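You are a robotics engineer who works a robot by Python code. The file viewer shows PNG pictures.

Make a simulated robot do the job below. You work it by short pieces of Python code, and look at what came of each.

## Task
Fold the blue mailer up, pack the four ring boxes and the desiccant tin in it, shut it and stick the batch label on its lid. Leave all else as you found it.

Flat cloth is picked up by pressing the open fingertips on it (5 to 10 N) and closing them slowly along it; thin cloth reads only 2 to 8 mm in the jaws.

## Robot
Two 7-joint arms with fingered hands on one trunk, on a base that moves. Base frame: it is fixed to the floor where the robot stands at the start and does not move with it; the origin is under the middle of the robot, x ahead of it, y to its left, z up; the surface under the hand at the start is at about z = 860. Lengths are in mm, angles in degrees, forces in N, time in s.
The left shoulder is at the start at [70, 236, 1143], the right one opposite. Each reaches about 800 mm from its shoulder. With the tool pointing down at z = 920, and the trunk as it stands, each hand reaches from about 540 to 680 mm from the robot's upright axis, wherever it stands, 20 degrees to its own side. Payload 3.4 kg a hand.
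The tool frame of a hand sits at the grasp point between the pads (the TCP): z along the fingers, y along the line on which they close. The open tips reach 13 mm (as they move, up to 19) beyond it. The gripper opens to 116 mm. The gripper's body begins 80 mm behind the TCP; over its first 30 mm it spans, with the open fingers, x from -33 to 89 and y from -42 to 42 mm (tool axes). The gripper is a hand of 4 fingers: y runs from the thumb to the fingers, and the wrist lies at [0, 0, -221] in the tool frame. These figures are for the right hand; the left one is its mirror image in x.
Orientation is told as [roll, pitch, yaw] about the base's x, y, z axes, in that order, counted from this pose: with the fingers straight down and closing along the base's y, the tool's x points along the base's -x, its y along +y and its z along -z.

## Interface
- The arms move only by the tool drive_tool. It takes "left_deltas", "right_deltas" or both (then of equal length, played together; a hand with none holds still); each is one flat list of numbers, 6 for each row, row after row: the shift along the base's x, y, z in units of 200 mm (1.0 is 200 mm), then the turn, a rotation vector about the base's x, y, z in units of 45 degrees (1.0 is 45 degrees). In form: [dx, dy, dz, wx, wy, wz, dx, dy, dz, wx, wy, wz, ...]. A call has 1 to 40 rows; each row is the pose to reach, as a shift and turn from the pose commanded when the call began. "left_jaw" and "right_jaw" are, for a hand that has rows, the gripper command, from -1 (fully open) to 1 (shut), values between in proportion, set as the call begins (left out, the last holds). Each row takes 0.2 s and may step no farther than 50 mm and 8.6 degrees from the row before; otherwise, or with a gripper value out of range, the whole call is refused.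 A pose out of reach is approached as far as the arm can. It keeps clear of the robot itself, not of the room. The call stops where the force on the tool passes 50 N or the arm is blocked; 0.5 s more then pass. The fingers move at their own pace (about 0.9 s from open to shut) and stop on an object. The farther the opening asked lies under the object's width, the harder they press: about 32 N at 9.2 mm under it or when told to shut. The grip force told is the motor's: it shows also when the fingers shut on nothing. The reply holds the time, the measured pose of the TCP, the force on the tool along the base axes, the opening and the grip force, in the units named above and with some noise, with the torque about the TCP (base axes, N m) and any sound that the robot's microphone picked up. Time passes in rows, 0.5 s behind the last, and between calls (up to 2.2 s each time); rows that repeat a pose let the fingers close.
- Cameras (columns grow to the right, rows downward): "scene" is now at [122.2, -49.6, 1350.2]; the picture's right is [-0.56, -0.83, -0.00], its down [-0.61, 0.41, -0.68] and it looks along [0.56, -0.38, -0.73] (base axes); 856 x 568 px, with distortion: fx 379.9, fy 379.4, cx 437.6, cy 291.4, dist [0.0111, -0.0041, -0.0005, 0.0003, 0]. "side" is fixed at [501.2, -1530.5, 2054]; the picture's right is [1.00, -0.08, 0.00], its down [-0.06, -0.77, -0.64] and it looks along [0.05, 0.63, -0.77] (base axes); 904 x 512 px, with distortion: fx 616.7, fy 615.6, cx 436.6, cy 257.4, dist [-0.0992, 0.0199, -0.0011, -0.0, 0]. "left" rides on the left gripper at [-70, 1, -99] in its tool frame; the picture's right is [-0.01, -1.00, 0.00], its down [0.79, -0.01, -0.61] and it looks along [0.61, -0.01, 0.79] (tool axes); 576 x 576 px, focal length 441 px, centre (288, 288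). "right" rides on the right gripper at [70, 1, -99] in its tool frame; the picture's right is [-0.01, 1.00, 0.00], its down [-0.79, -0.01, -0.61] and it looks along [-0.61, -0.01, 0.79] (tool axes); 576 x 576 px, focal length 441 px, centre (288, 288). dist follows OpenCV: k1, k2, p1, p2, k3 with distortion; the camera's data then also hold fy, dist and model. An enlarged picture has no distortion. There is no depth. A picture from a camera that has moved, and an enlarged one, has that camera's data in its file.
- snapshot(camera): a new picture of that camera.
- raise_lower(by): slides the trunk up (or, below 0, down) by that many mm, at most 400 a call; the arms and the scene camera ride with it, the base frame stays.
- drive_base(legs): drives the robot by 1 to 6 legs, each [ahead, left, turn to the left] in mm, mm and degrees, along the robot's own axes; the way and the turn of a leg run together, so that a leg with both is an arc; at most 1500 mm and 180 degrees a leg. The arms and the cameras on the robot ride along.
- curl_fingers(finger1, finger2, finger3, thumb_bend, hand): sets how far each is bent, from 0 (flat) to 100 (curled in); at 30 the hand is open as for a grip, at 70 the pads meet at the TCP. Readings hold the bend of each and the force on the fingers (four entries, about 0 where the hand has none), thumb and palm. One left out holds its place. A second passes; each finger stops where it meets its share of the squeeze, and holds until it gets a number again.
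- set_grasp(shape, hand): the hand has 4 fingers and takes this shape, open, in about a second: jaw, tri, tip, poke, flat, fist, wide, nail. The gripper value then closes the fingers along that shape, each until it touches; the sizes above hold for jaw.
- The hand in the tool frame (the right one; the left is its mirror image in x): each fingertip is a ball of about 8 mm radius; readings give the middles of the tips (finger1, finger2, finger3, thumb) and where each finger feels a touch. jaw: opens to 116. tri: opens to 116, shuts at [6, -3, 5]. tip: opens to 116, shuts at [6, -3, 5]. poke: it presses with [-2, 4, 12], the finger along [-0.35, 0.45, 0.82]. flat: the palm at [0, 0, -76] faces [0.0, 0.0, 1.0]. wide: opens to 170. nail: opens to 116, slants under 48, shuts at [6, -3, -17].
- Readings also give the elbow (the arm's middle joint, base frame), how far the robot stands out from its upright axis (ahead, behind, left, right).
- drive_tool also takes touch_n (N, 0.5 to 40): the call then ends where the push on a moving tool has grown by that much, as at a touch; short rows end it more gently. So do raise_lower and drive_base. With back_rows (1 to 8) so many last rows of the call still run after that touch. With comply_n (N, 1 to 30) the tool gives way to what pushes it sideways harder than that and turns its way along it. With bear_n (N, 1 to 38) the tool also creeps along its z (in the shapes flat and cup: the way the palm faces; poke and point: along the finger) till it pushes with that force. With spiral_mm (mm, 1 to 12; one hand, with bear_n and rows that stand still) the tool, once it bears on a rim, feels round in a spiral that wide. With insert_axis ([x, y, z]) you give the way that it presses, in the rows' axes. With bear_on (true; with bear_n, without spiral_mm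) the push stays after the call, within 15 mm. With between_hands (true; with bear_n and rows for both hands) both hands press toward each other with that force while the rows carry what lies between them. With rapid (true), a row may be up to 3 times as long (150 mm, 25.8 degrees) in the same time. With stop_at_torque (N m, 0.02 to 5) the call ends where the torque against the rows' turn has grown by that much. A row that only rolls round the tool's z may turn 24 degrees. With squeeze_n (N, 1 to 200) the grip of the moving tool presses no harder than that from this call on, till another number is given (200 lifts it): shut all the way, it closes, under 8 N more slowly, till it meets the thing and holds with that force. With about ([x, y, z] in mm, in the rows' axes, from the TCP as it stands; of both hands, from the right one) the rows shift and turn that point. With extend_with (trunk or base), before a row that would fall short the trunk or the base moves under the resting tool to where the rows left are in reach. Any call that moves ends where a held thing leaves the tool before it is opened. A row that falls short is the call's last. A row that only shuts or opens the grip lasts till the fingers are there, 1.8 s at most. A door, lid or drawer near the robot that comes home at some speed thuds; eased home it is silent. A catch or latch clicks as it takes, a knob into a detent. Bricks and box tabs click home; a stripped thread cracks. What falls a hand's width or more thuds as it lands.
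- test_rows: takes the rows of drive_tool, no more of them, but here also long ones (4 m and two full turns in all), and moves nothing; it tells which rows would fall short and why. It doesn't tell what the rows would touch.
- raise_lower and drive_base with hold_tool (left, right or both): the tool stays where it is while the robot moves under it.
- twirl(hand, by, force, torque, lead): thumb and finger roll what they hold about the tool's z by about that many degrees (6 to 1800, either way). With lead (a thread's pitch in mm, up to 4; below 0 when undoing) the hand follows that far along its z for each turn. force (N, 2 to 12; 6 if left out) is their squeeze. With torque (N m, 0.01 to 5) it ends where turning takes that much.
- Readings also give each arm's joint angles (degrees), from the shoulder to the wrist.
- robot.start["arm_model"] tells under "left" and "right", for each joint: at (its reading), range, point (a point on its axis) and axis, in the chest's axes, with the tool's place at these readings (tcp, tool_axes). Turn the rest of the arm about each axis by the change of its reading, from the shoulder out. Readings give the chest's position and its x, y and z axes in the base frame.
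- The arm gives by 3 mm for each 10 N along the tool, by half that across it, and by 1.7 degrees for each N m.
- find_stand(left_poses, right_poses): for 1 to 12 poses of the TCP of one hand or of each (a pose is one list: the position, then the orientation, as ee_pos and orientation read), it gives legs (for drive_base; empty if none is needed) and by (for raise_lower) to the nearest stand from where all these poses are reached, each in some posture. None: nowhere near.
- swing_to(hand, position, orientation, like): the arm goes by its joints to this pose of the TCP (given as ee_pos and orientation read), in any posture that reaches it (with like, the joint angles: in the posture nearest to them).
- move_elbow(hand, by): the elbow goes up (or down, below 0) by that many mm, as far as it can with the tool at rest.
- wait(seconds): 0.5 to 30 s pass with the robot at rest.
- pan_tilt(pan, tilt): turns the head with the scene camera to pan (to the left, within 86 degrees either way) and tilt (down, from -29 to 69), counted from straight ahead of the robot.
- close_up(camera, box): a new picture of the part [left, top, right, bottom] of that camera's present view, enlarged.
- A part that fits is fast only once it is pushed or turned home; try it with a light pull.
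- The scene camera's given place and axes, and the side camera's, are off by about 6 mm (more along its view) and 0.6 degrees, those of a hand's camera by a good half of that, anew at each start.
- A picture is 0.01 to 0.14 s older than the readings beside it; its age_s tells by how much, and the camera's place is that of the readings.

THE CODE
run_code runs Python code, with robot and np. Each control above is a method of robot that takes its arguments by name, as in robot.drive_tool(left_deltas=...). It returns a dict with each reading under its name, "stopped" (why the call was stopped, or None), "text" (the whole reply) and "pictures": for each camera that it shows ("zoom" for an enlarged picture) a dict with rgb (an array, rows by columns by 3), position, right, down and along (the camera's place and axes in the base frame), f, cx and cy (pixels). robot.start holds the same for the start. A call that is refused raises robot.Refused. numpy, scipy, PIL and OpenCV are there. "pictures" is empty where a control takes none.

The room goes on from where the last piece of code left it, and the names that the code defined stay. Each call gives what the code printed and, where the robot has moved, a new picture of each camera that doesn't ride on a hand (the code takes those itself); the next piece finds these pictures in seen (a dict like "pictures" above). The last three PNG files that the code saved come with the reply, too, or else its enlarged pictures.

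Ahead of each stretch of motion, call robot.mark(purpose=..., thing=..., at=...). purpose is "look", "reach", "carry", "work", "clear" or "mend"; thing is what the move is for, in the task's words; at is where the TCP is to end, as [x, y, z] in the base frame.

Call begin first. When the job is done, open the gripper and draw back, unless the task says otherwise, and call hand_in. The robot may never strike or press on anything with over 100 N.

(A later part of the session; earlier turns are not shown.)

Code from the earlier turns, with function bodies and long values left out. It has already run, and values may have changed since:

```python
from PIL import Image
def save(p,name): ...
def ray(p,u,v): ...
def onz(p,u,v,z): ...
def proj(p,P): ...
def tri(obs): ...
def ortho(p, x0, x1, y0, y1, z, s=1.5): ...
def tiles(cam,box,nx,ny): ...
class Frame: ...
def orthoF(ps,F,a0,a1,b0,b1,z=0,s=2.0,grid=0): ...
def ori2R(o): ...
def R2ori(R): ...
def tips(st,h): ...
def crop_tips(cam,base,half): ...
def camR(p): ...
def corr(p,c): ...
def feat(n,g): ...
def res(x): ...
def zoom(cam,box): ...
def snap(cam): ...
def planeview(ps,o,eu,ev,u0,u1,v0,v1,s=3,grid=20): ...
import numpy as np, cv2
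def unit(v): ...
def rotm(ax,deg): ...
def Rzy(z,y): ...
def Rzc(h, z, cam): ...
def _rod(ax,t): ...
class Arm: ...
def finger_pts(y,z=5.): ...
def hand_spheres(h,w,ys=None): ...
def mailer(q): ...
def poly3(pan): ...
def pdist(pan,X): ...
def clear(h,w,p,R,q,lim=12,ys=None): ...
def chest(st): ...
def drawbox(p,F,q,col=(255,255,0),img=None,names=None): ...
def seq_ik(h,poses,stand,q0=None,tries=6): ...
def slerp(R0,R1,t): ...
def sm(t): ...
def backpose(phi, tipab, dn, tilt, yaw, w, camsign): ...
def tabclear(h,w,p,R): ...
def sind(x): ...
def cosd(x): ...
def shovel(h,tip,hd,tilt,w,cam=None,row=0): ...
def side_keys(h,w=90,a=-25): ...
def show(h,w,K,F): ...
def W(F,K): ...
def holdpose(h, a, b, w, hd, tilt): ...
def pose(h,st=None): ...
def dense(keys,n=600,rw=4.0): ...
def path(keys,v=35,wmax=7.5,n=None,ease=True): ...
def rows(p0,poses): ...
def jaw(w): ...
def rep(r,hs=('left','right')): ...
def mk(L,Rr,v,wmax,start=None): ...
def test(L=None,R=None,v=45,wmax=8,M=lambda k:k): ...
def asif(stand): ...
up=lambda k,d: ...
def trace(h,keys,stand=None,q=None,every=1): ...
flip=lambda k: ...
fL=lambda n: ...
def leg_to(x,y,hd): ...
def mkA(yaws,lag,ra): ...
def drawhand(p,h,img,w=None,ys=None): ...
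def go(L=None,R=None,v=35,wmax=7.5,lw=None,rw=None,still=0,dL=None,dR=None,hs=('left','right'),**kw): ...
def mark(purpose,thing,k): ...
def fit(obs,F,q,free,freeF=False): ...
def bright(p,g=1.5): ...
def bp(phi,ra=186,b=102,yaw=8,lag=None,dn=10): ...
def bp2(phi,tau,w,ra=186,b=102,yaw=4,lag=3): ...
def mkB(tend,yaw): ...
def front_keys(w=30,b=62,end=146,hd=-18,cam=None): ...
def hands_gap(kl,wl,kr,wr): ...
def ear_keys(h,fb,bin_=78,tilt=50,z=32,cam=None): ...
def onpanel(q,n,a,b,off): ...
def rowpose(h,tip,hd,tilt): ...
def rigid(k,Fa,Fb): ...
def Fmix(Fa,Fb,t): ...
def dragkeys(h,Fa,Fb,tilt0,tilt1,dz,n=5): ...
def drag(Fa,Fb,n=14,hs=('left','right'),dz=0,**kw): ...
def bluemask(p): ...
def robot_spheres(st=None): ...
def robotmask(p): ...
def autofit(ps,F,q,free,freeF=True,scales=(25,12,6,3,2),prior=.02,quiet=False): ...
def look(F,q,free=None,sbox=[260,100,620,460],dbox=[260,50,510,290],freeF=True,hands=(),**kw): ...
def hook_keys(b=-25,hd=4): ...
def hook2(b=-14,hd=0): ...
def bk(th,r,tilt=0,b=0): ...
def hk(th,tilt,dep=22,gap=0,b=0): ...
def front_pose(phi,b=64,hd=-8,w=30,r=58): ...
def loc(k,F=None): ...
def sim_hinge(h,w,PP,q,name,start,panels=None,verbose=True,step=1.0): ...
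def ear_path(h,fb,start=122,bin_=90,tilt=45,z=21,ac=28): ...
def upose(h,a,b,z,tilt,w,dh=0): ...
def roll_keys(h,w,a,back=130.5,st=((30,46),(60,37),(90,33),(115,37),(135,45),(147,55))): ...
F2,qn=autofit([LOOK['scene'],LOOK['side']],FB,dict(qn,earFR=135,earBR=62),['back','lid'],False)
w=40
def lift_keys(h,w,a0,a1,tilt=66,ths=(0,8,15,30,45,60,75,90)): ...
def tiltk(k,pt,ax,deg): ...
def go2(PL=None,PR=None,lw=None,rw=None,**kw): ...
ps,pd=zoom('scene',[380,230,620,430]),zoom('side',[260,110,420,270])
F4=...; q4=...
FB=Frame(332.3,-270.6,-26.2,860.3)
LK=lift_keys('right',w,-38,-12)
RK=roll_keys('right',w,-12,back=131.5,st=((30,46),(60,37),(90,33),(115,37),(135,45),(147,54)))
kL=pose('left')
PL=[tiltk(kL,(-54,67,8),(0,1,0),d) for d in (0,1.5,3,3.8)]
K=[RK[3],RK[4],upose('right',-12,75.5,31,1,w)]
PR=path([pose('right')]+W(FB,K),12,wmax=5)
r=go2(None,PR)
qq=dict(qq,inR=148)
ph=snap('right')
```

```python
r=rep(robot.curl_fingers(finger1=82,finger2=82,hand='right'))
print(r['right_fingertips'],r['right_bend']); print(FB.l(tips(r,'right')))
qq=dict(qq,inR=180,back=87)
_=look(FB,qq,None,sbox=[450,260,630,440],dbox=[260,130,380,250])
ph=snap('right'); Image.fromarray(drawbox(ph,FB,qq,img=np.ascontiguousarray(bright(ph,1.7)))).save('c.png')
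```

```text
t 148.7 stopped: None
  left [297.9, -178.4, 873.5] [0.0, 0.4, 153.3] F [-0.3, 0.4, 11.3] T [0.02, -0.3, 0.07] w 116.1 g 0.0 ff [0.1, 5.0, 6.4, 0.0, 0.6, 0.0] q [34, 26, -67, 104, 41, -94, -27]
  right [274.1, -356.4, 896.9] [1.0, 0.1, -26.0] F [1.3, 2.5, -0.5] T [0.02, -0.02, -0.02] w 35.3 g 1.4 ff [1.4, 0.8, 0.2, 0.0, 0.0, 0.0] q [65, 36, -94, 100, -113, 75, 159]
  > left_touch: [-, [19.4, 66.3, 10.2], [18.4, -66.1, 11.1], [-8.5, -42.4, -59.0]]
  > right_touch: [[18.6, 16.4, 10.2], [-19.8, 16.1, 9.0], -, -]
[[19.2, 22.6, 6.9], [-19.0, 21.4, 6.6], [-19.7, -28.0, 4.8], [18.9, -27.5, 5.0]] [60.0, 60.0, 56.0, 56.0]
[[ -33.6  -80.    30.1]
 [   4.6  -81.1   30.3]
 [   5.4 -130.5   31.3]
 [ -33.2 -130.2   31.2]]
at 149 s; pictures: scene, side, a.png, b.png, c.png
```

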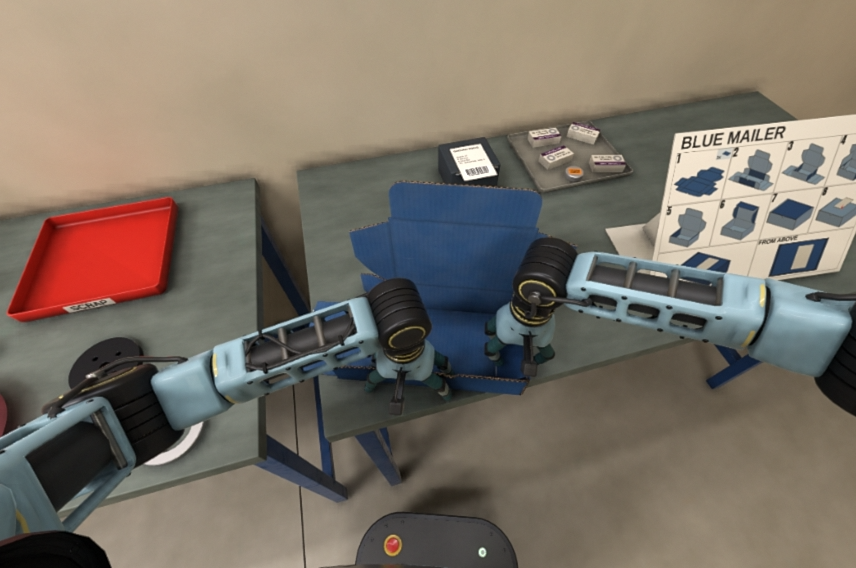

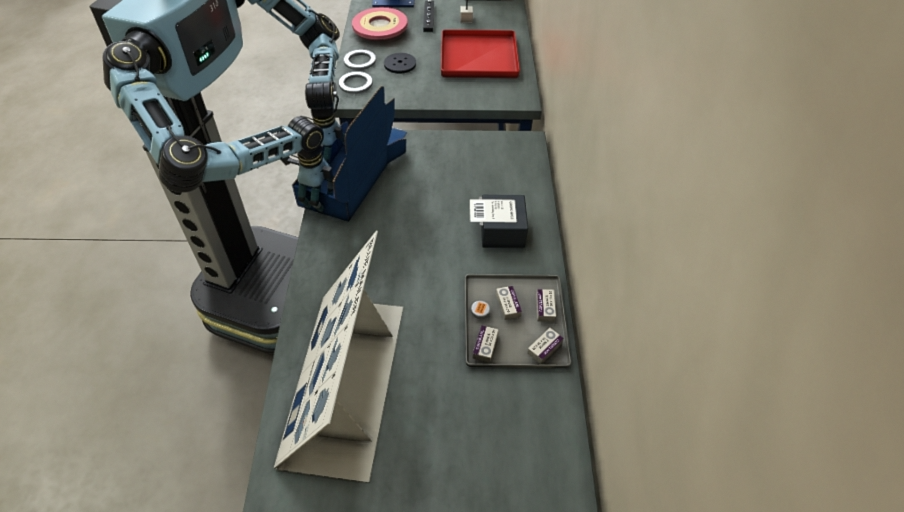

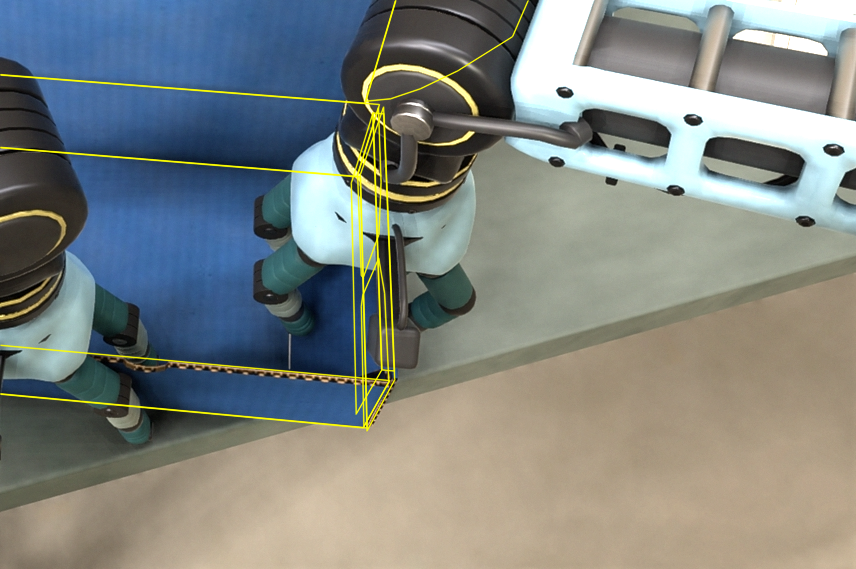

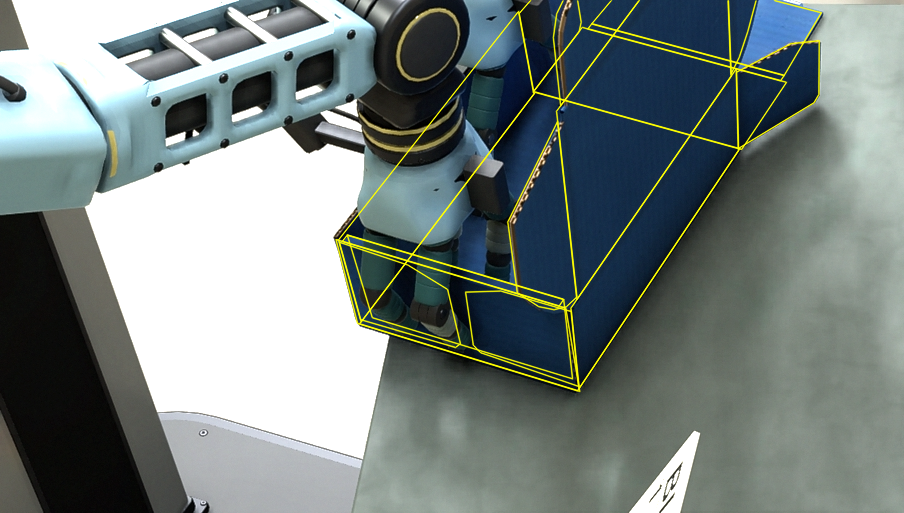

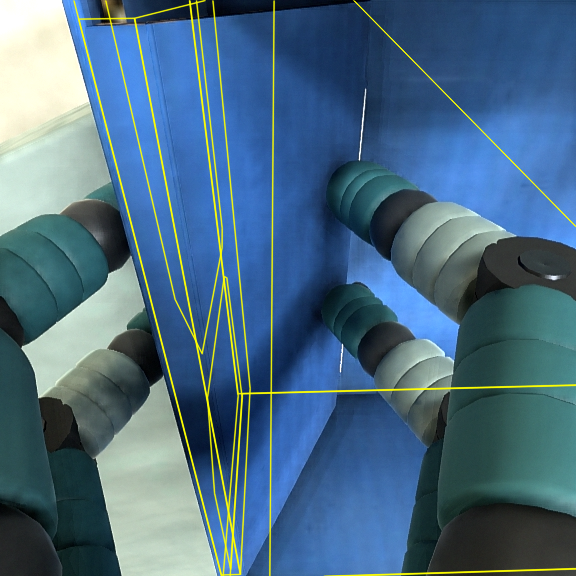

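```python
r=rep(robot.wait(seconds=2.0))
print(r['right_fingertips'],r['right_bend']); print(FB.l(tips(r,'right')))
ph=snap('right'); Image.fromarray(bright(ph,1.7)).save('c.png')
```

```text
t 150.7 stopped: None
  left [297.8, -178.4, 873.5] [0.2, 0.4, 153.1] F [-0.1, -0.7, 11.3] T [-0.03, -0.28, 0.1] w 116.1 g 0.1 ff [0.1, 4.9, 6.4, 0.1, 0.4, 0.0] q [34, 26, -67, 104, 41, -94, -27]
  right [274.1, -356.5, 896.9] [1.0, 0.1, -26.0] F [1.5, 2.1, 0.6] T [0.0, -0.05, 0.0] w 35.2 g 0.6 ff [1.5, 0.8, 0.0, 0.1, 0.0, 0.0] q [65, 36, -94, 100, -113, 75, 159]
  > left_touch: [-, [19.2, 65.7, 11.2], [18.9, -66.2, 9.7], [-10.0, -41.7, -59.8]]
  > right_touch: [[19.5, 15.7, 10.1], [-19.1, 14.9, 9.0], -, -]
[[19.2, 22.6, 6.9], [-19.0, 21.4, 6.6], [-19.7, -28.0, 4.8], [18.9, -27.5, 5.0]] [60.0, 60.0, 56.0, 56.0]
[[ -33.6  -80.1   30.1]
 [   4.6  -81.2   30.3]
 [   5.5 -130.6   31.3]
 [ -33.1 -130.2   31.2]]
at 151 s; pictures: scene, side, c.png
```

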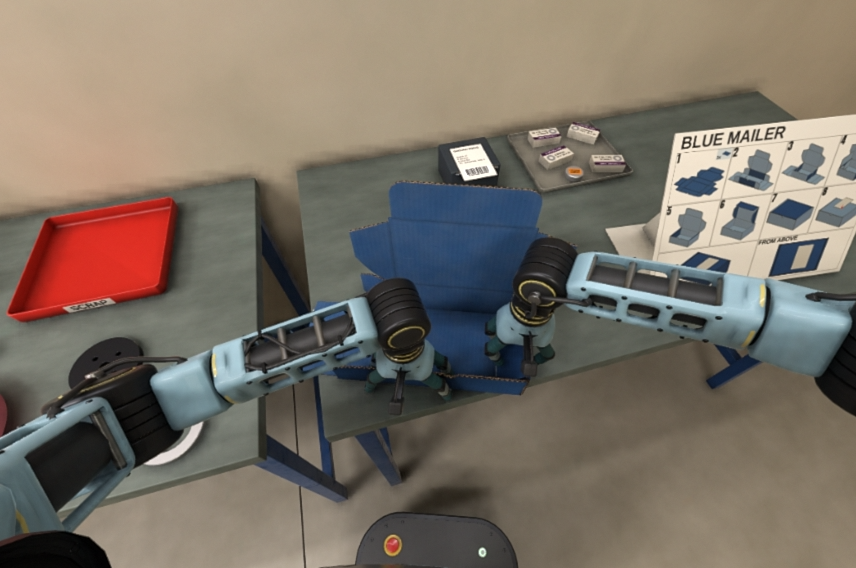

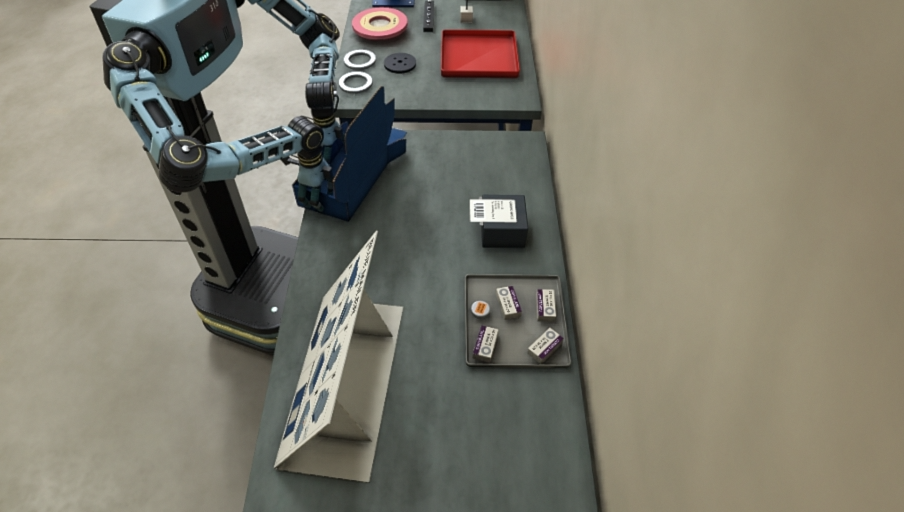

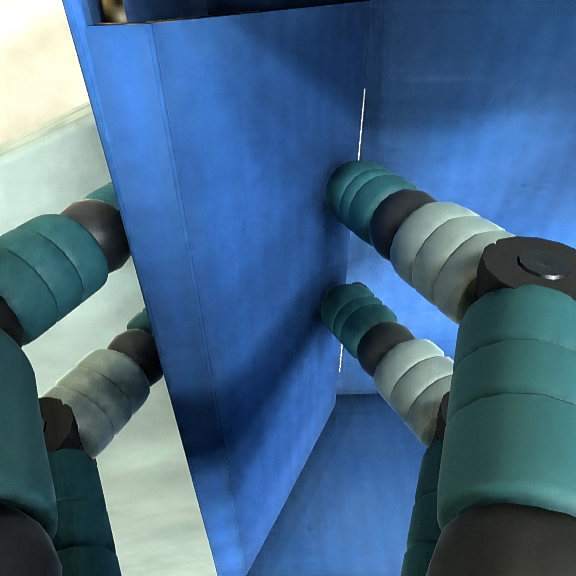

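```python
Rv=Rzc('right',(0,0,-1),(-1,0,0))
k=W(FB,[(np.array([-14,-117.,34.]),Rv)])
mark('work','right inner wall of the blue mailer',k[0])
r=go(R=k,v=8,still=4,rw=0,squeeze_n=6)
print(r['right_fingertips'],r['right_bend']); print(FB.l(tips(r,'right')))
_=look(FB,qq,None,sbox=[450,260,630,440],dbox=[260,130,380,250])
ph=snap('right'); Image.fromarray(bright(ph,1.7)).save('c.png')
```

```text
rows 6
t 152.5 stopped: None
  left [297.8, -178.4, 873.2] [-0.1, 0.4, 153.2] F [-0.9, -1.8, 11.0] T [0.08, -0.33, 0.05] w 114.4 g 0.0 ff [0.3, 4.0, 7.3, 0.0, 0.5, 0.1] q [34, 26, -67, 104, 41, -94, -27]
  right [270.2, -369.6, 893.1] [0.2, 0.1, -25.9] F [3.3, 4.6, 1.4] T [0.12, 0.0, 0.0] w 16.0 g 6.0 ff [8.2, 7.5, 4.8, 0.0, 4.9, 0.0] q [66, 38, -95, 100, -112, 75, 158]
  > left_touch: [-, [19.3, 66.2, 10.5], [18.4, -65.6, 9.4], [-9.5, -43.0, -59.0]]
  > right_touch: [[18.5, 17.0, 7.0], [-18.8, 17.1, 7.0], [-19.8, -8.7, 3.9], [19.2, -8.5, 4.4]]
  > right joints allow a turn about the tool's z of: [20.0, -330.0]
[[18.2, 21.0, 6.4], [-19.3, 21.9, 4.6], [-18.7, -14.3, 4.0], [19.8, -13.1, 4.6]] [60.0, 60.0, 66.0, 66.0]
[[ -30.3  -95.3   26.5]
 [   7.2  -94.2   28.2]
 [   6.8 -130.4   28.7]
 [ -31.7 -129.4   28.2]]
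at 153 s; pictures: scene, side, a.png, b.png, c.png
```

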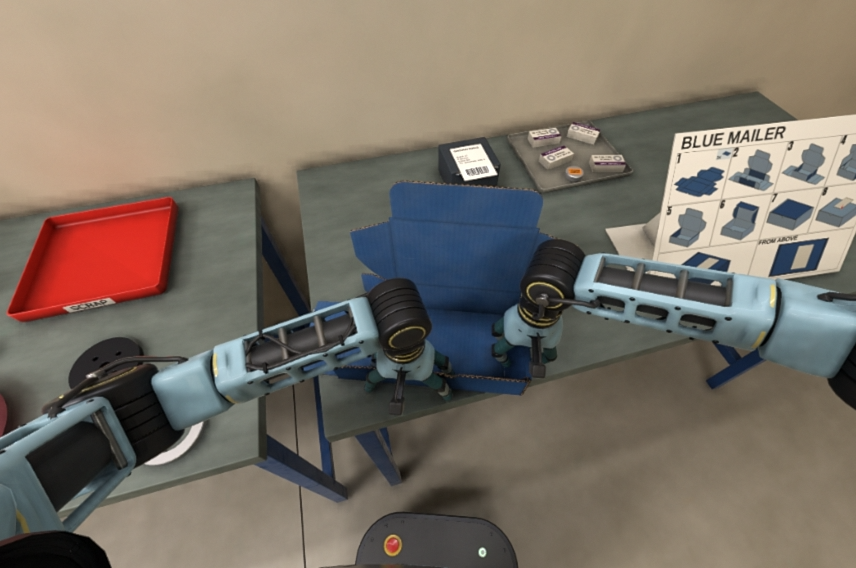

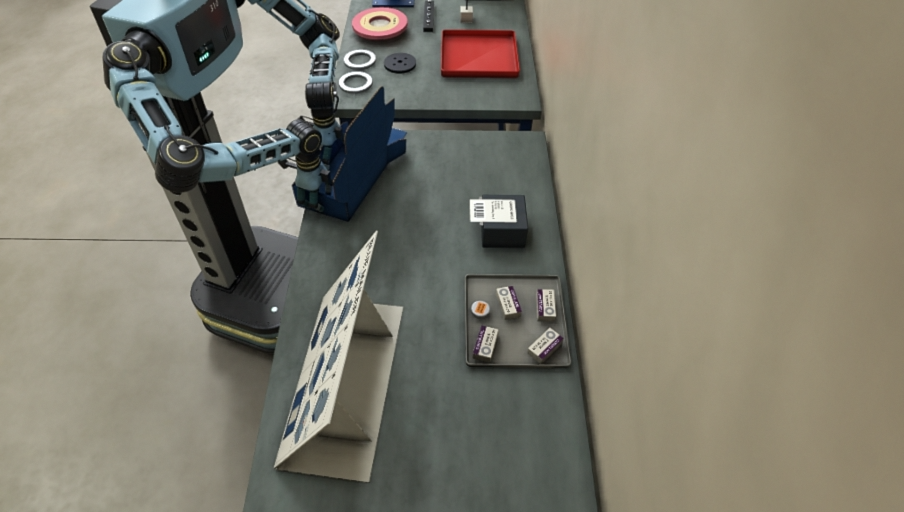

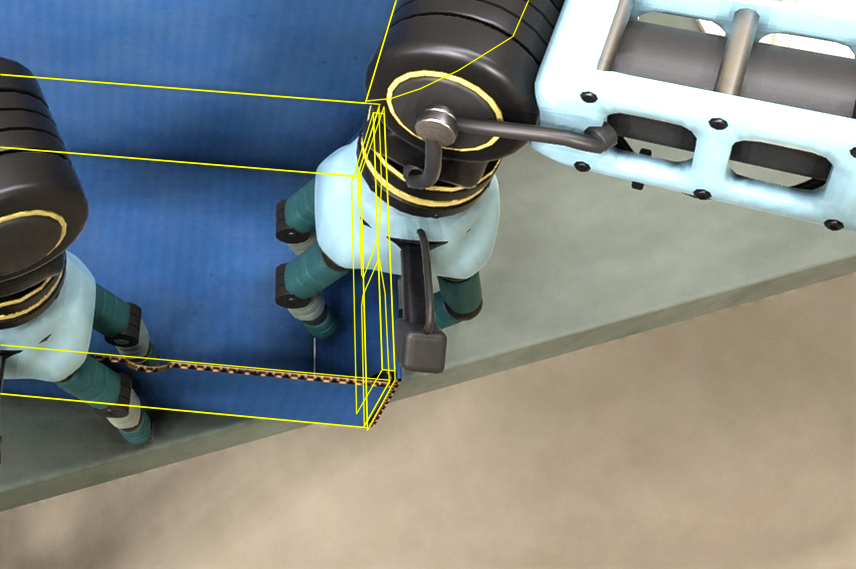

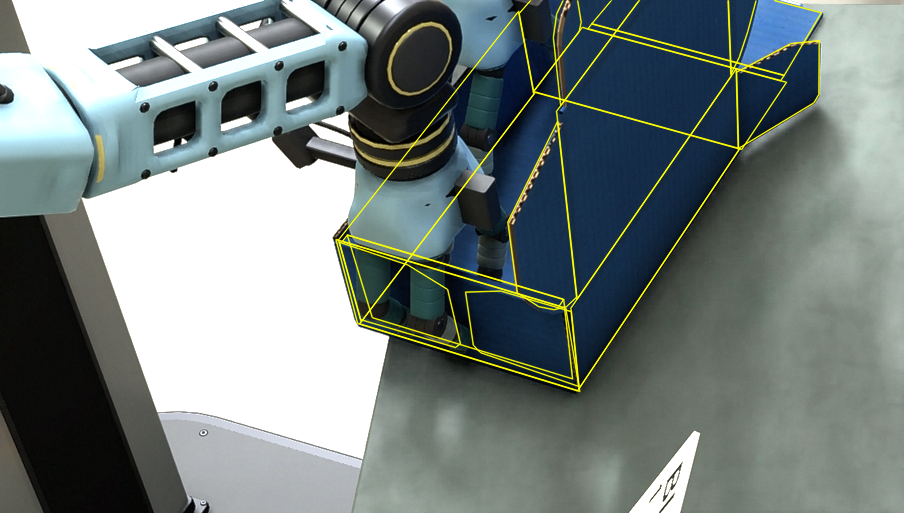

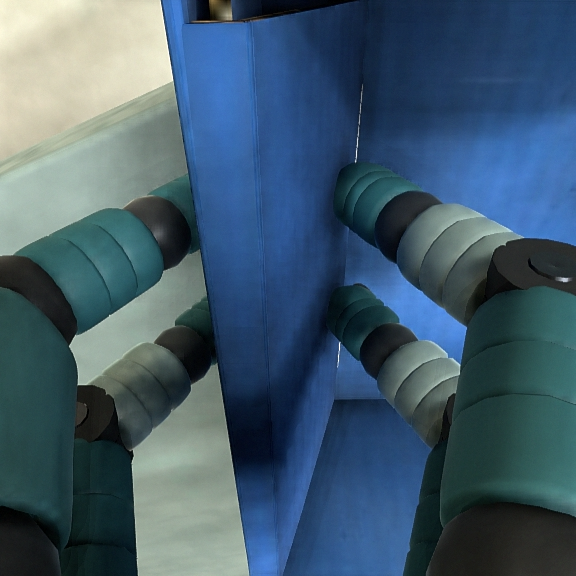

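```python
p1=zoom('right',[130,0,430,300]); Image.fromarray(bright(p1,1.9)).save('a.png')
p2=zoom('scene',[480,345,545,400]); Image.fromarray(bright(p2,2.2)).save('b.png')
p3=zoom('right',[180,300,456,576]); Image.fromarray(bright(p3,2.2)).save('c.png')
print(r['text'])
```

```text
clock: 152.5
left_ee_pos: [297.8, -178.4, 873.2]
left_orientation: [-0.1, 0.4, 153.2]
left_contact_force: [-0.9, -1.8, 11.0]
left_mean force: [-0.5, -1.49, 11.23]
left_torque: [0.08, -0.33, 0.05]
left_width: 114.4
left_grasp_force: 0.0
left_shape: jaw
left_bend: [30.0, 30.0, 30.0, 31.0]
left_finger forces: [0.3, 4.0, 7.3, 0.0, 0.5, 0.1]
left_fingertips: [[-18.8, 65.6, 4.6], [19.2, 66.8, 3.3], [18.8, -65.5, 5.3], [-20.1, -67.5, 2.9]]
left_touch: [-, [19.3, 66.2, 10.5], [18.4, -65.6, 9.4], [-9.5, -43.0, -59.0]]
left_joint angles: [34.0, 25.7, -66.8, 103.9, 40.6, -94.0, -26.7]
left_elbow: [273.8, 129.0, 1095.3]
right_ee_pos: [270.2, -369.6, 893.1]
right_orientation: [0.2, 0.1, -25.9]
right_contact_force: [3.3, 4.6, 1.4]
right_mean force: [2.17, 5.57, 1.98]
right_torque: [0.12, 0.0, 0.0]
right_width: 16.0
right_grasp_force: 6.0
right_shape: jaw
right_bend: [60.0, 60.0, 66.0, 66.0]
right_finger forces: [8.2, 7.5, 4.8, 0.0, 4.9, 0.0]
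right_fingertips: [[18.2, 21.0, 6.4], [-19.3, 21.9, 4.6], [-18.7, -14.3, 4.0], [19.8, -13.1, 4.6]]
right_touch: [[18.5, 17.0, 7.0], [-18.8, 17.1, 7.0], [-19.8, -8.7, 3.9], [19.2, -8.5, 4.4]]
right_joint angles: [66.4, 37.6, -95.1, 100.5, -112.5, 74.7, 158.1]
right_elbow: [38.7, -546.5, 1204.5]
right joints allow a turn about the tool's z of: [20.0, -330.0]
trunk travel left (down, up): [-809.0, 131.0]
robot x, y, heading: [-66.4, -80.6, -24.4]
stands out: [470.0, 263.0, 398.0, 445.0]
chest position: [-62.8, -80.3, 1302.5]
chest axes: [[0.9093, -0.416, -0.0013], [0.416, 0.9093, -0.0003], [0.0013, -0.0002, 1.0]]
head pan, tilt: [3.0, 56.0]
at 153 s; pictures: a.png, b.png, c.png
```

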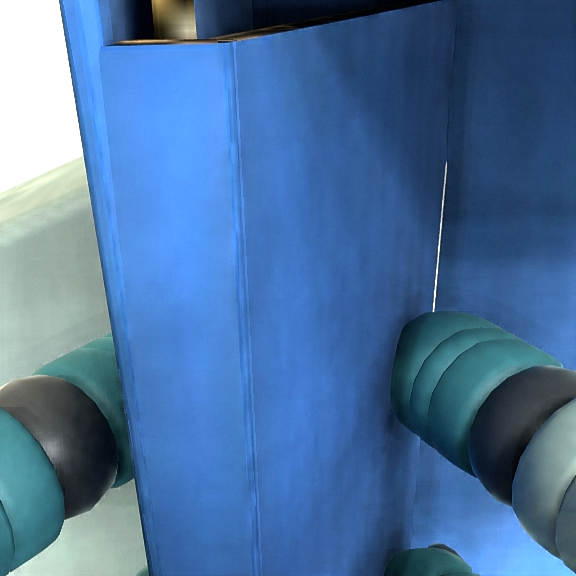

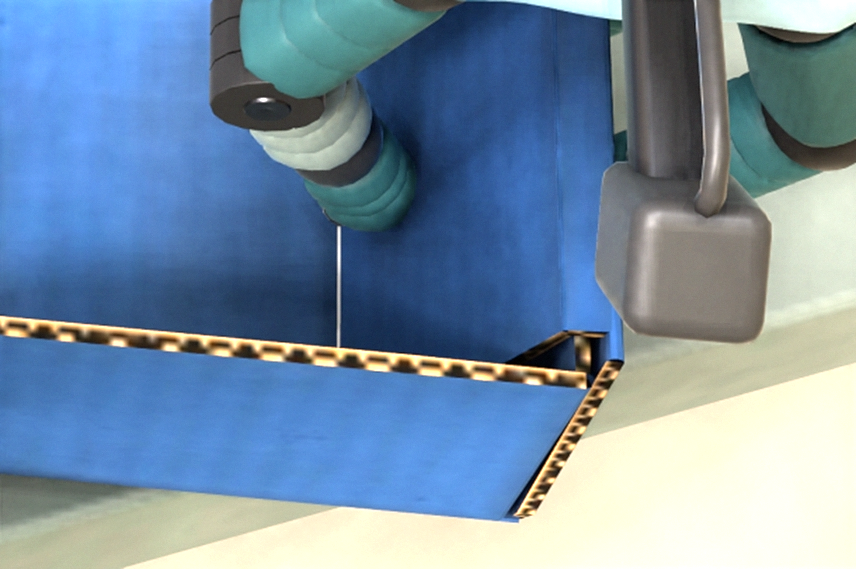

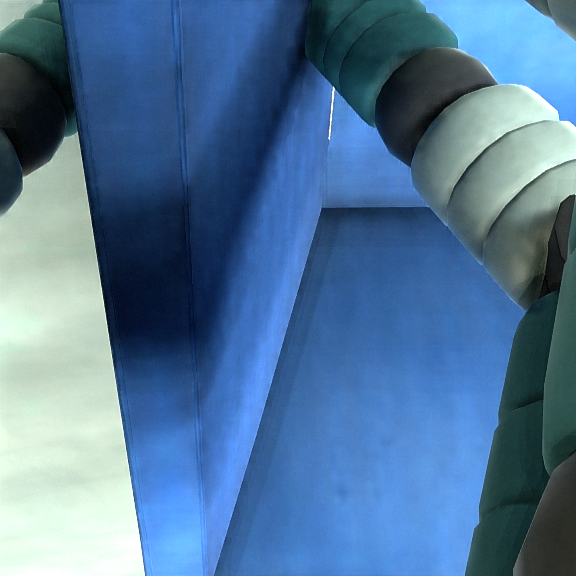

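```python
r=go(R=[pose('right')],still=5,rw=0,squeeze_n=200) if False else rep(robot.drive_tool(right_deltas=[0.]*6*5,right_jaw=1,squeeze_n=200))
print(r['right_fingertips'],r['right_bend']); print(FB.l(tips(r,'right')))
p2=zoom('scene',[480,345,545,400]); Image.fromarray(bright(p2,2.2)).save('b.png')
ph=snap('right'); Image.fromarray(bright(ph,1.7)).save('c.png')
```

```text
t 154.2 stopped: None
  left [297.8, -178.9, 873.7] [0.4, 0.4, 153.3] F [0.3, 1.4, 12.5] T [-0.17, -0.21, 0.07] w 116.1 g 0.1 ff [0.0, 6.7, 5.6, 0.0, 0.6, 0.0] q [34, 26, -66, 104, 41, -94, -27]
  right [268.5, -371.3, 892.5] [0.0, 0.0, -26.1] F [-1.0, -2.8, -0.6] T [-0.01, -0.04, -0.04] w 13.7 g 32.3 ff [25.5, 24.8, 26.7, 0.0, 26.0, 0.1] q [66, 38, -95, 100, -113, 75, 158]
  > left_touch: [-, [18.8, 65.1, 10.9], [18.6, -66.2, 10.2], [-9.9, -41.7, -58.8]]
  > right_touch: [[18.9, 6.4, 2.3], [-19.2, 5.9, 1.5], [-19.0, -3.6, 1.5], [19.5, -2.7, 0.4]]
  > right joints allow a turn about the tool's z of: [20.0, -330.0]
[[19.1, 10.6, 2.8], [-19.0, 11.6, 1.7], [-18.2, -7.6, 1.5], [19.1, -7.7, 1.1]] [69.0, 69.0, 71.0, 67.0]
[[ -31.9 -108.    29.4]
 [   6.2 -106.9   30.5]
 [   5.4 -126.1   30.7]
 [ -31.9 -126.3   31.1]]
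at 154 s; pictures: scene, side, b.png, c.png
```

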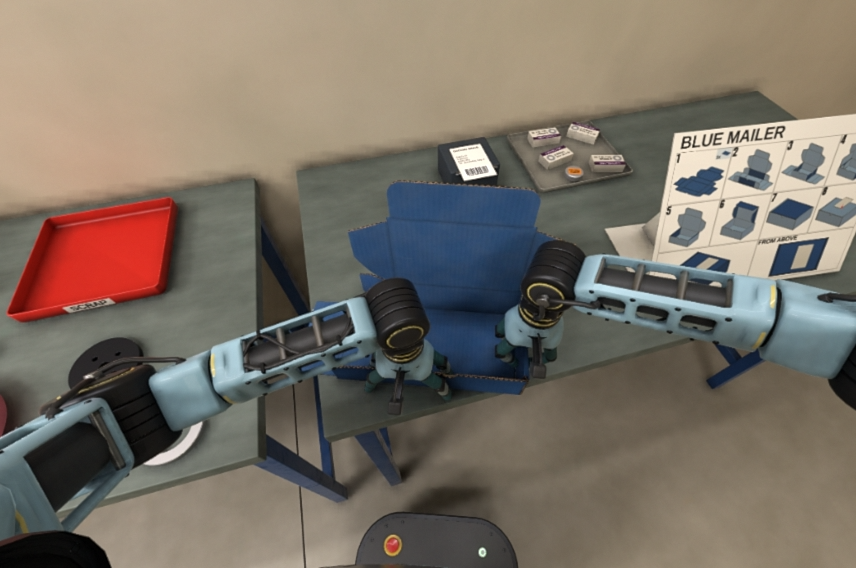

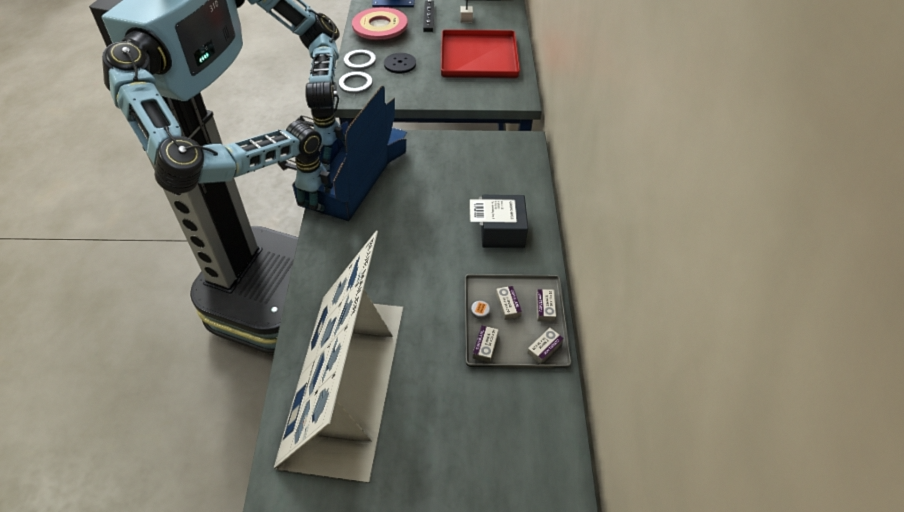

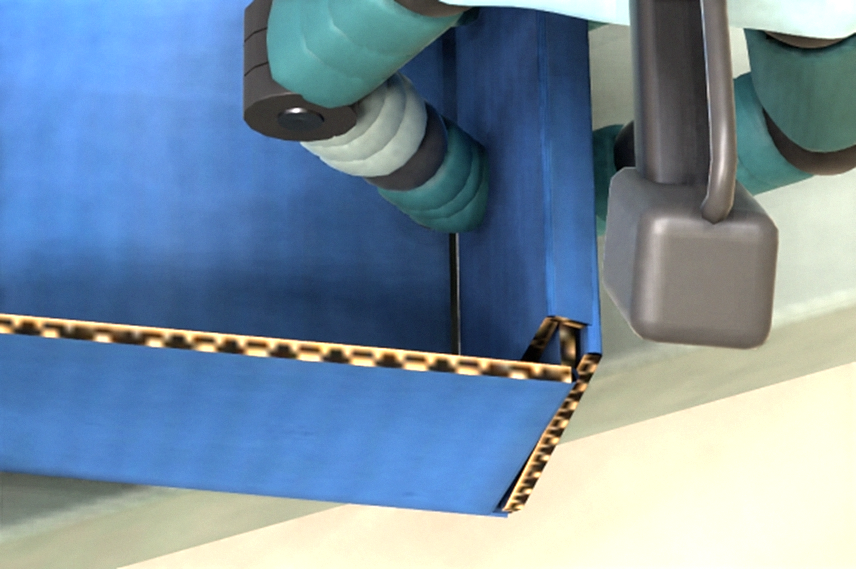

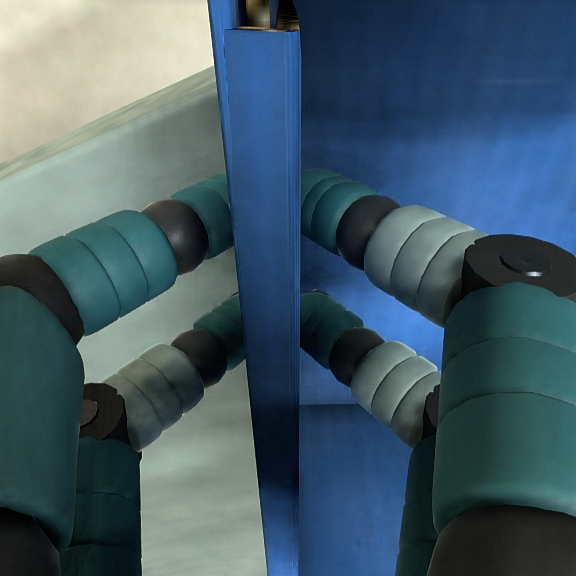

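```python
print([l for l in r['text'].split('\n') if not l.startswith(('left_','right_'))], [k for k in r.keys() if not k.startswith(('left_','right_'))])
p1=zoom('right',[200,0,340,140]); Image.fromarray(bright(p1,1.9)).save('a.png')
p2=zoom('scene',[500,360,540,387]); Image.fromarray(bright(p2,2.6)).save('b.png')
pl=snap('left'); Image.fromarray(bright(pl,1.9)).save('c.png')
```

```text
['clock: 154.2', "right joints allow a turn about the tool's z of: [20.0, -330.0]", 'trunk travel left (down, up): [-809.0, 131.0]', 'robot x, y, heading: [-66.4, -80.6, -24.4]', 'stands out: [470.0, 263.0, 399.0, 447.0]', 'chest position: [-62.1, -81.6, 1302.7]', 'chest axes: [[0.9093, -0.4161, -0.0016], [0.4161, 0.9093, 0.0009], [0.0011, -0.0015, 1.0]]', 'head pan, tilt: [3.0, 56.0]'] ['stopped', 'text', 'clock', "right joints allow a turn about the tool's z of", 'trunk travel left (down, up)', 'robot x, y, heading', 'stands out', 'chest position', 'chest axes', 'head pan, tilt', 'pictures']
at 154 s; pictures: a.png, b.png, c.png
```

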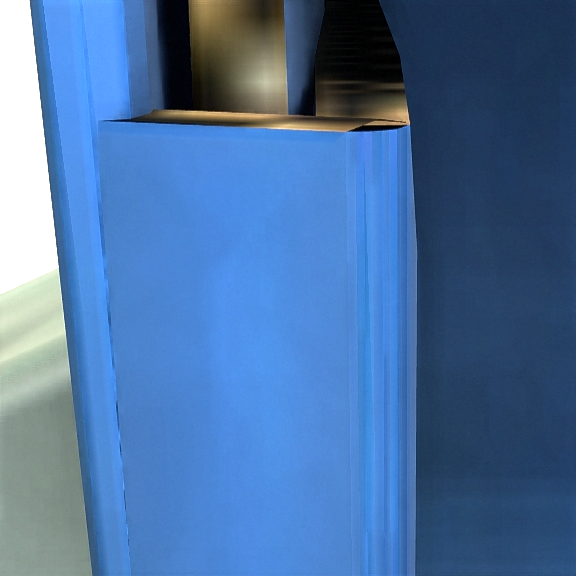

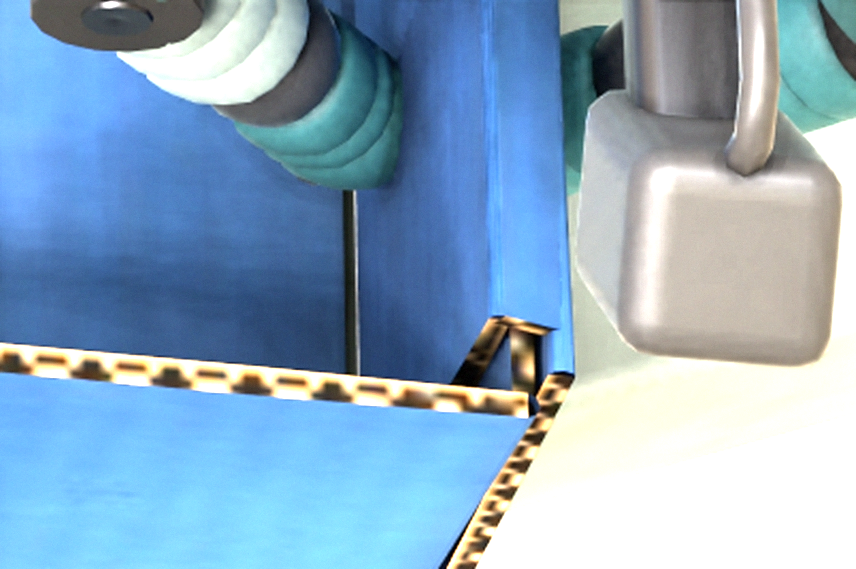

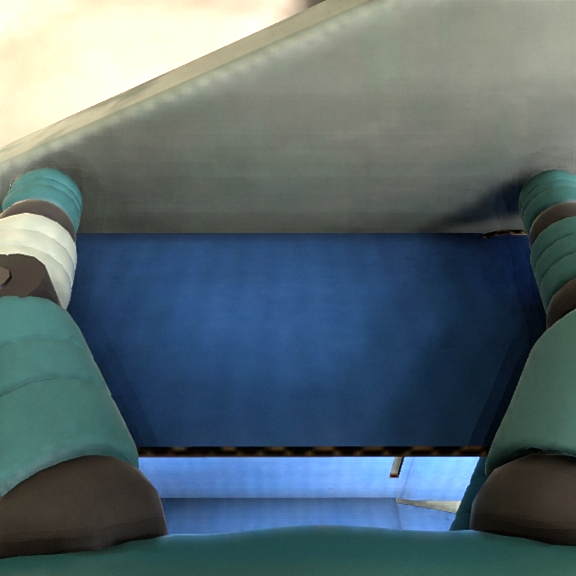

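```python
k=up(pose('right'),-4)
r=go(R=[k],v=1.5,still=2,rw=0,squeeze_n=3)
print(r['right_fingertips'],r['right_bend']); print(FB.l(tips(r,'right')))
p1=zoom('right',[200,0,340,140]); Image.fromarray(bright(p1,1.9)).save('a.png')
p2=zoom('scene',[500,360,540,387]); Image.fromarray(bright(p2,2.6)).save('b.png')
```

```text
rows 5
t 155.8 stopped: None
  left [298.0, -178.3, 873.7] [0.2, 0.5, 153.4] F [0.1, 2.0, 12.7] T [-0.09, -0.26, 0.07] w 116.1 g 0.1 ff [0.0, 5.5, 6.8, 0.1, 0.5, 0.0] q [34, 26, -67, 104, 41, -94, -27]
  right [267.7, -372.7, 891.6] [-0.1, 0.0, -26.1] F [-1.3, -3.2, 1.7] T [-0.02, -0.04, 0.01] w 12.6 g 3.0 ff [0.3, 0.2, 2.1, 0.1, 1.5, 0.0] q [66, 38, -95, 100, -113, 74, 158]
  > left_touch: [-, [19.0, 65.8, 11.1], [19.7, -66.1, 9.8], [-9.2, -42.1, -58.3]]
  > right_touch: [[19.2, 5.7, 3.4], -, [-19.8, -2.8, 3.4], [19.3, -2.9, 3.7]]
  > right joints allow a turn about the tool's z of: [20.0, -330.0]
  > heard: click, click
[[19.1, 13.7, 2.1], [-18.7, 13.8, 3.5], [-19.3, -10.0, 3.0], [18.8, -9.7, 2.9]] [66.0, 66.0, 70.0, 67.0]
[[ -32.  -106.5   29.2]
 [   5.8 -106.3   27.8]
 [   6.4 -130.1   28.3]
 [ -31.7 -129.9   28.4]]
at 156 s; pictures: scene, side, a.png, b.png
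```

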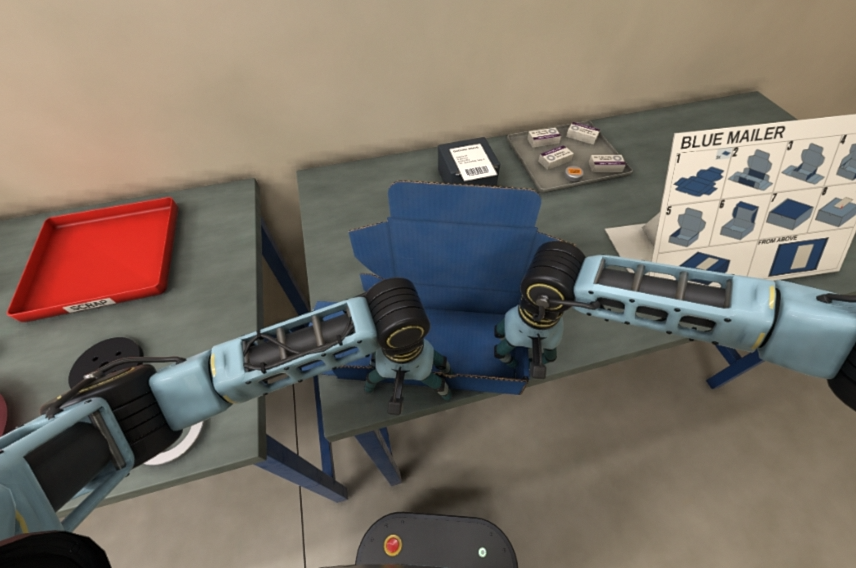

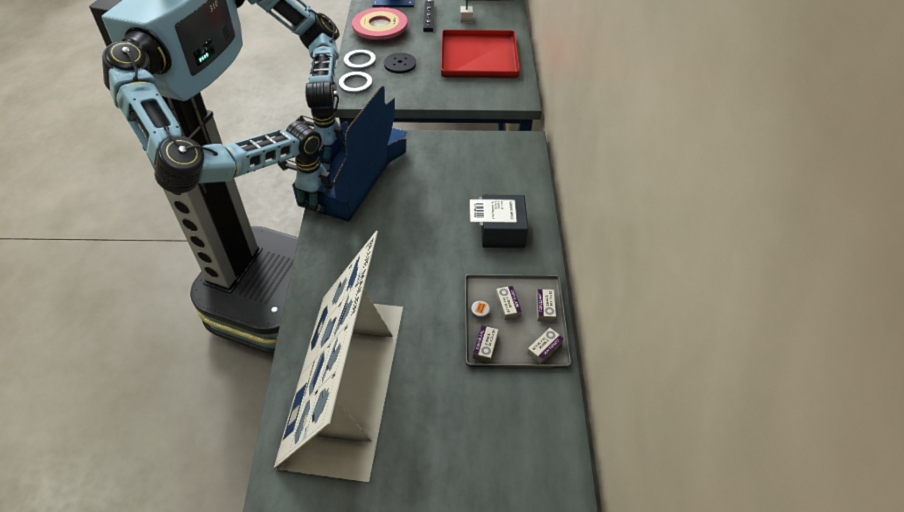

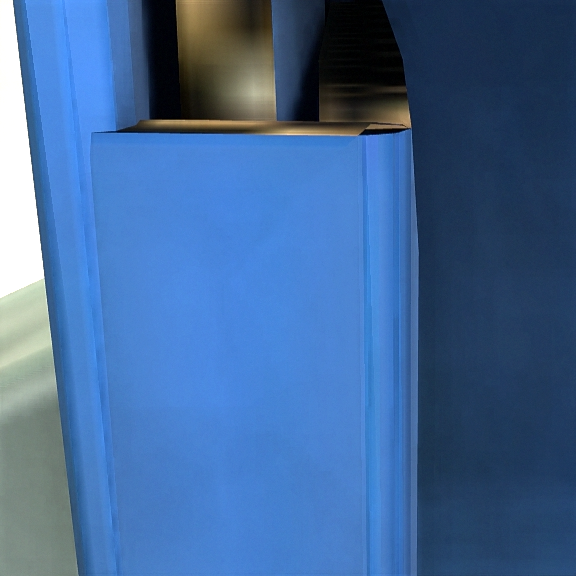

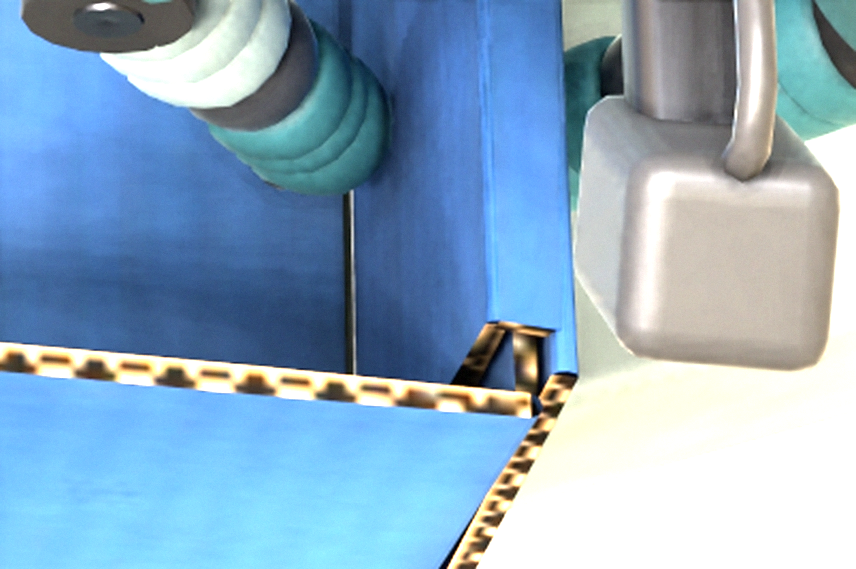

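```python
qn=dict(back=87,lid=0.5,earBL=-20,earBR=90,front=88,earFL=0,earFR=90,outR=90,inR=180)
F4,q4=look(FB,qn,['back','front','lid','earBL'],sbox=[280,150,620,440],dbox=[250,70,450,270])
print(FB.o,FB.th)
```

```text
fit [ 329.9 -267.5] -26.6 {'back': 88.3, 'lid': -3.6, 'earBL': -23.2, 'earBR': 90, 'front': 91.2, 'earFL': 0, 'earFR': 90, 'outR': 90, 'inR': 180} median 1.1 n 393
[ 332.3 -270.6  860.3] -26.2
at 156 s; pictures: a.png, b.png
```

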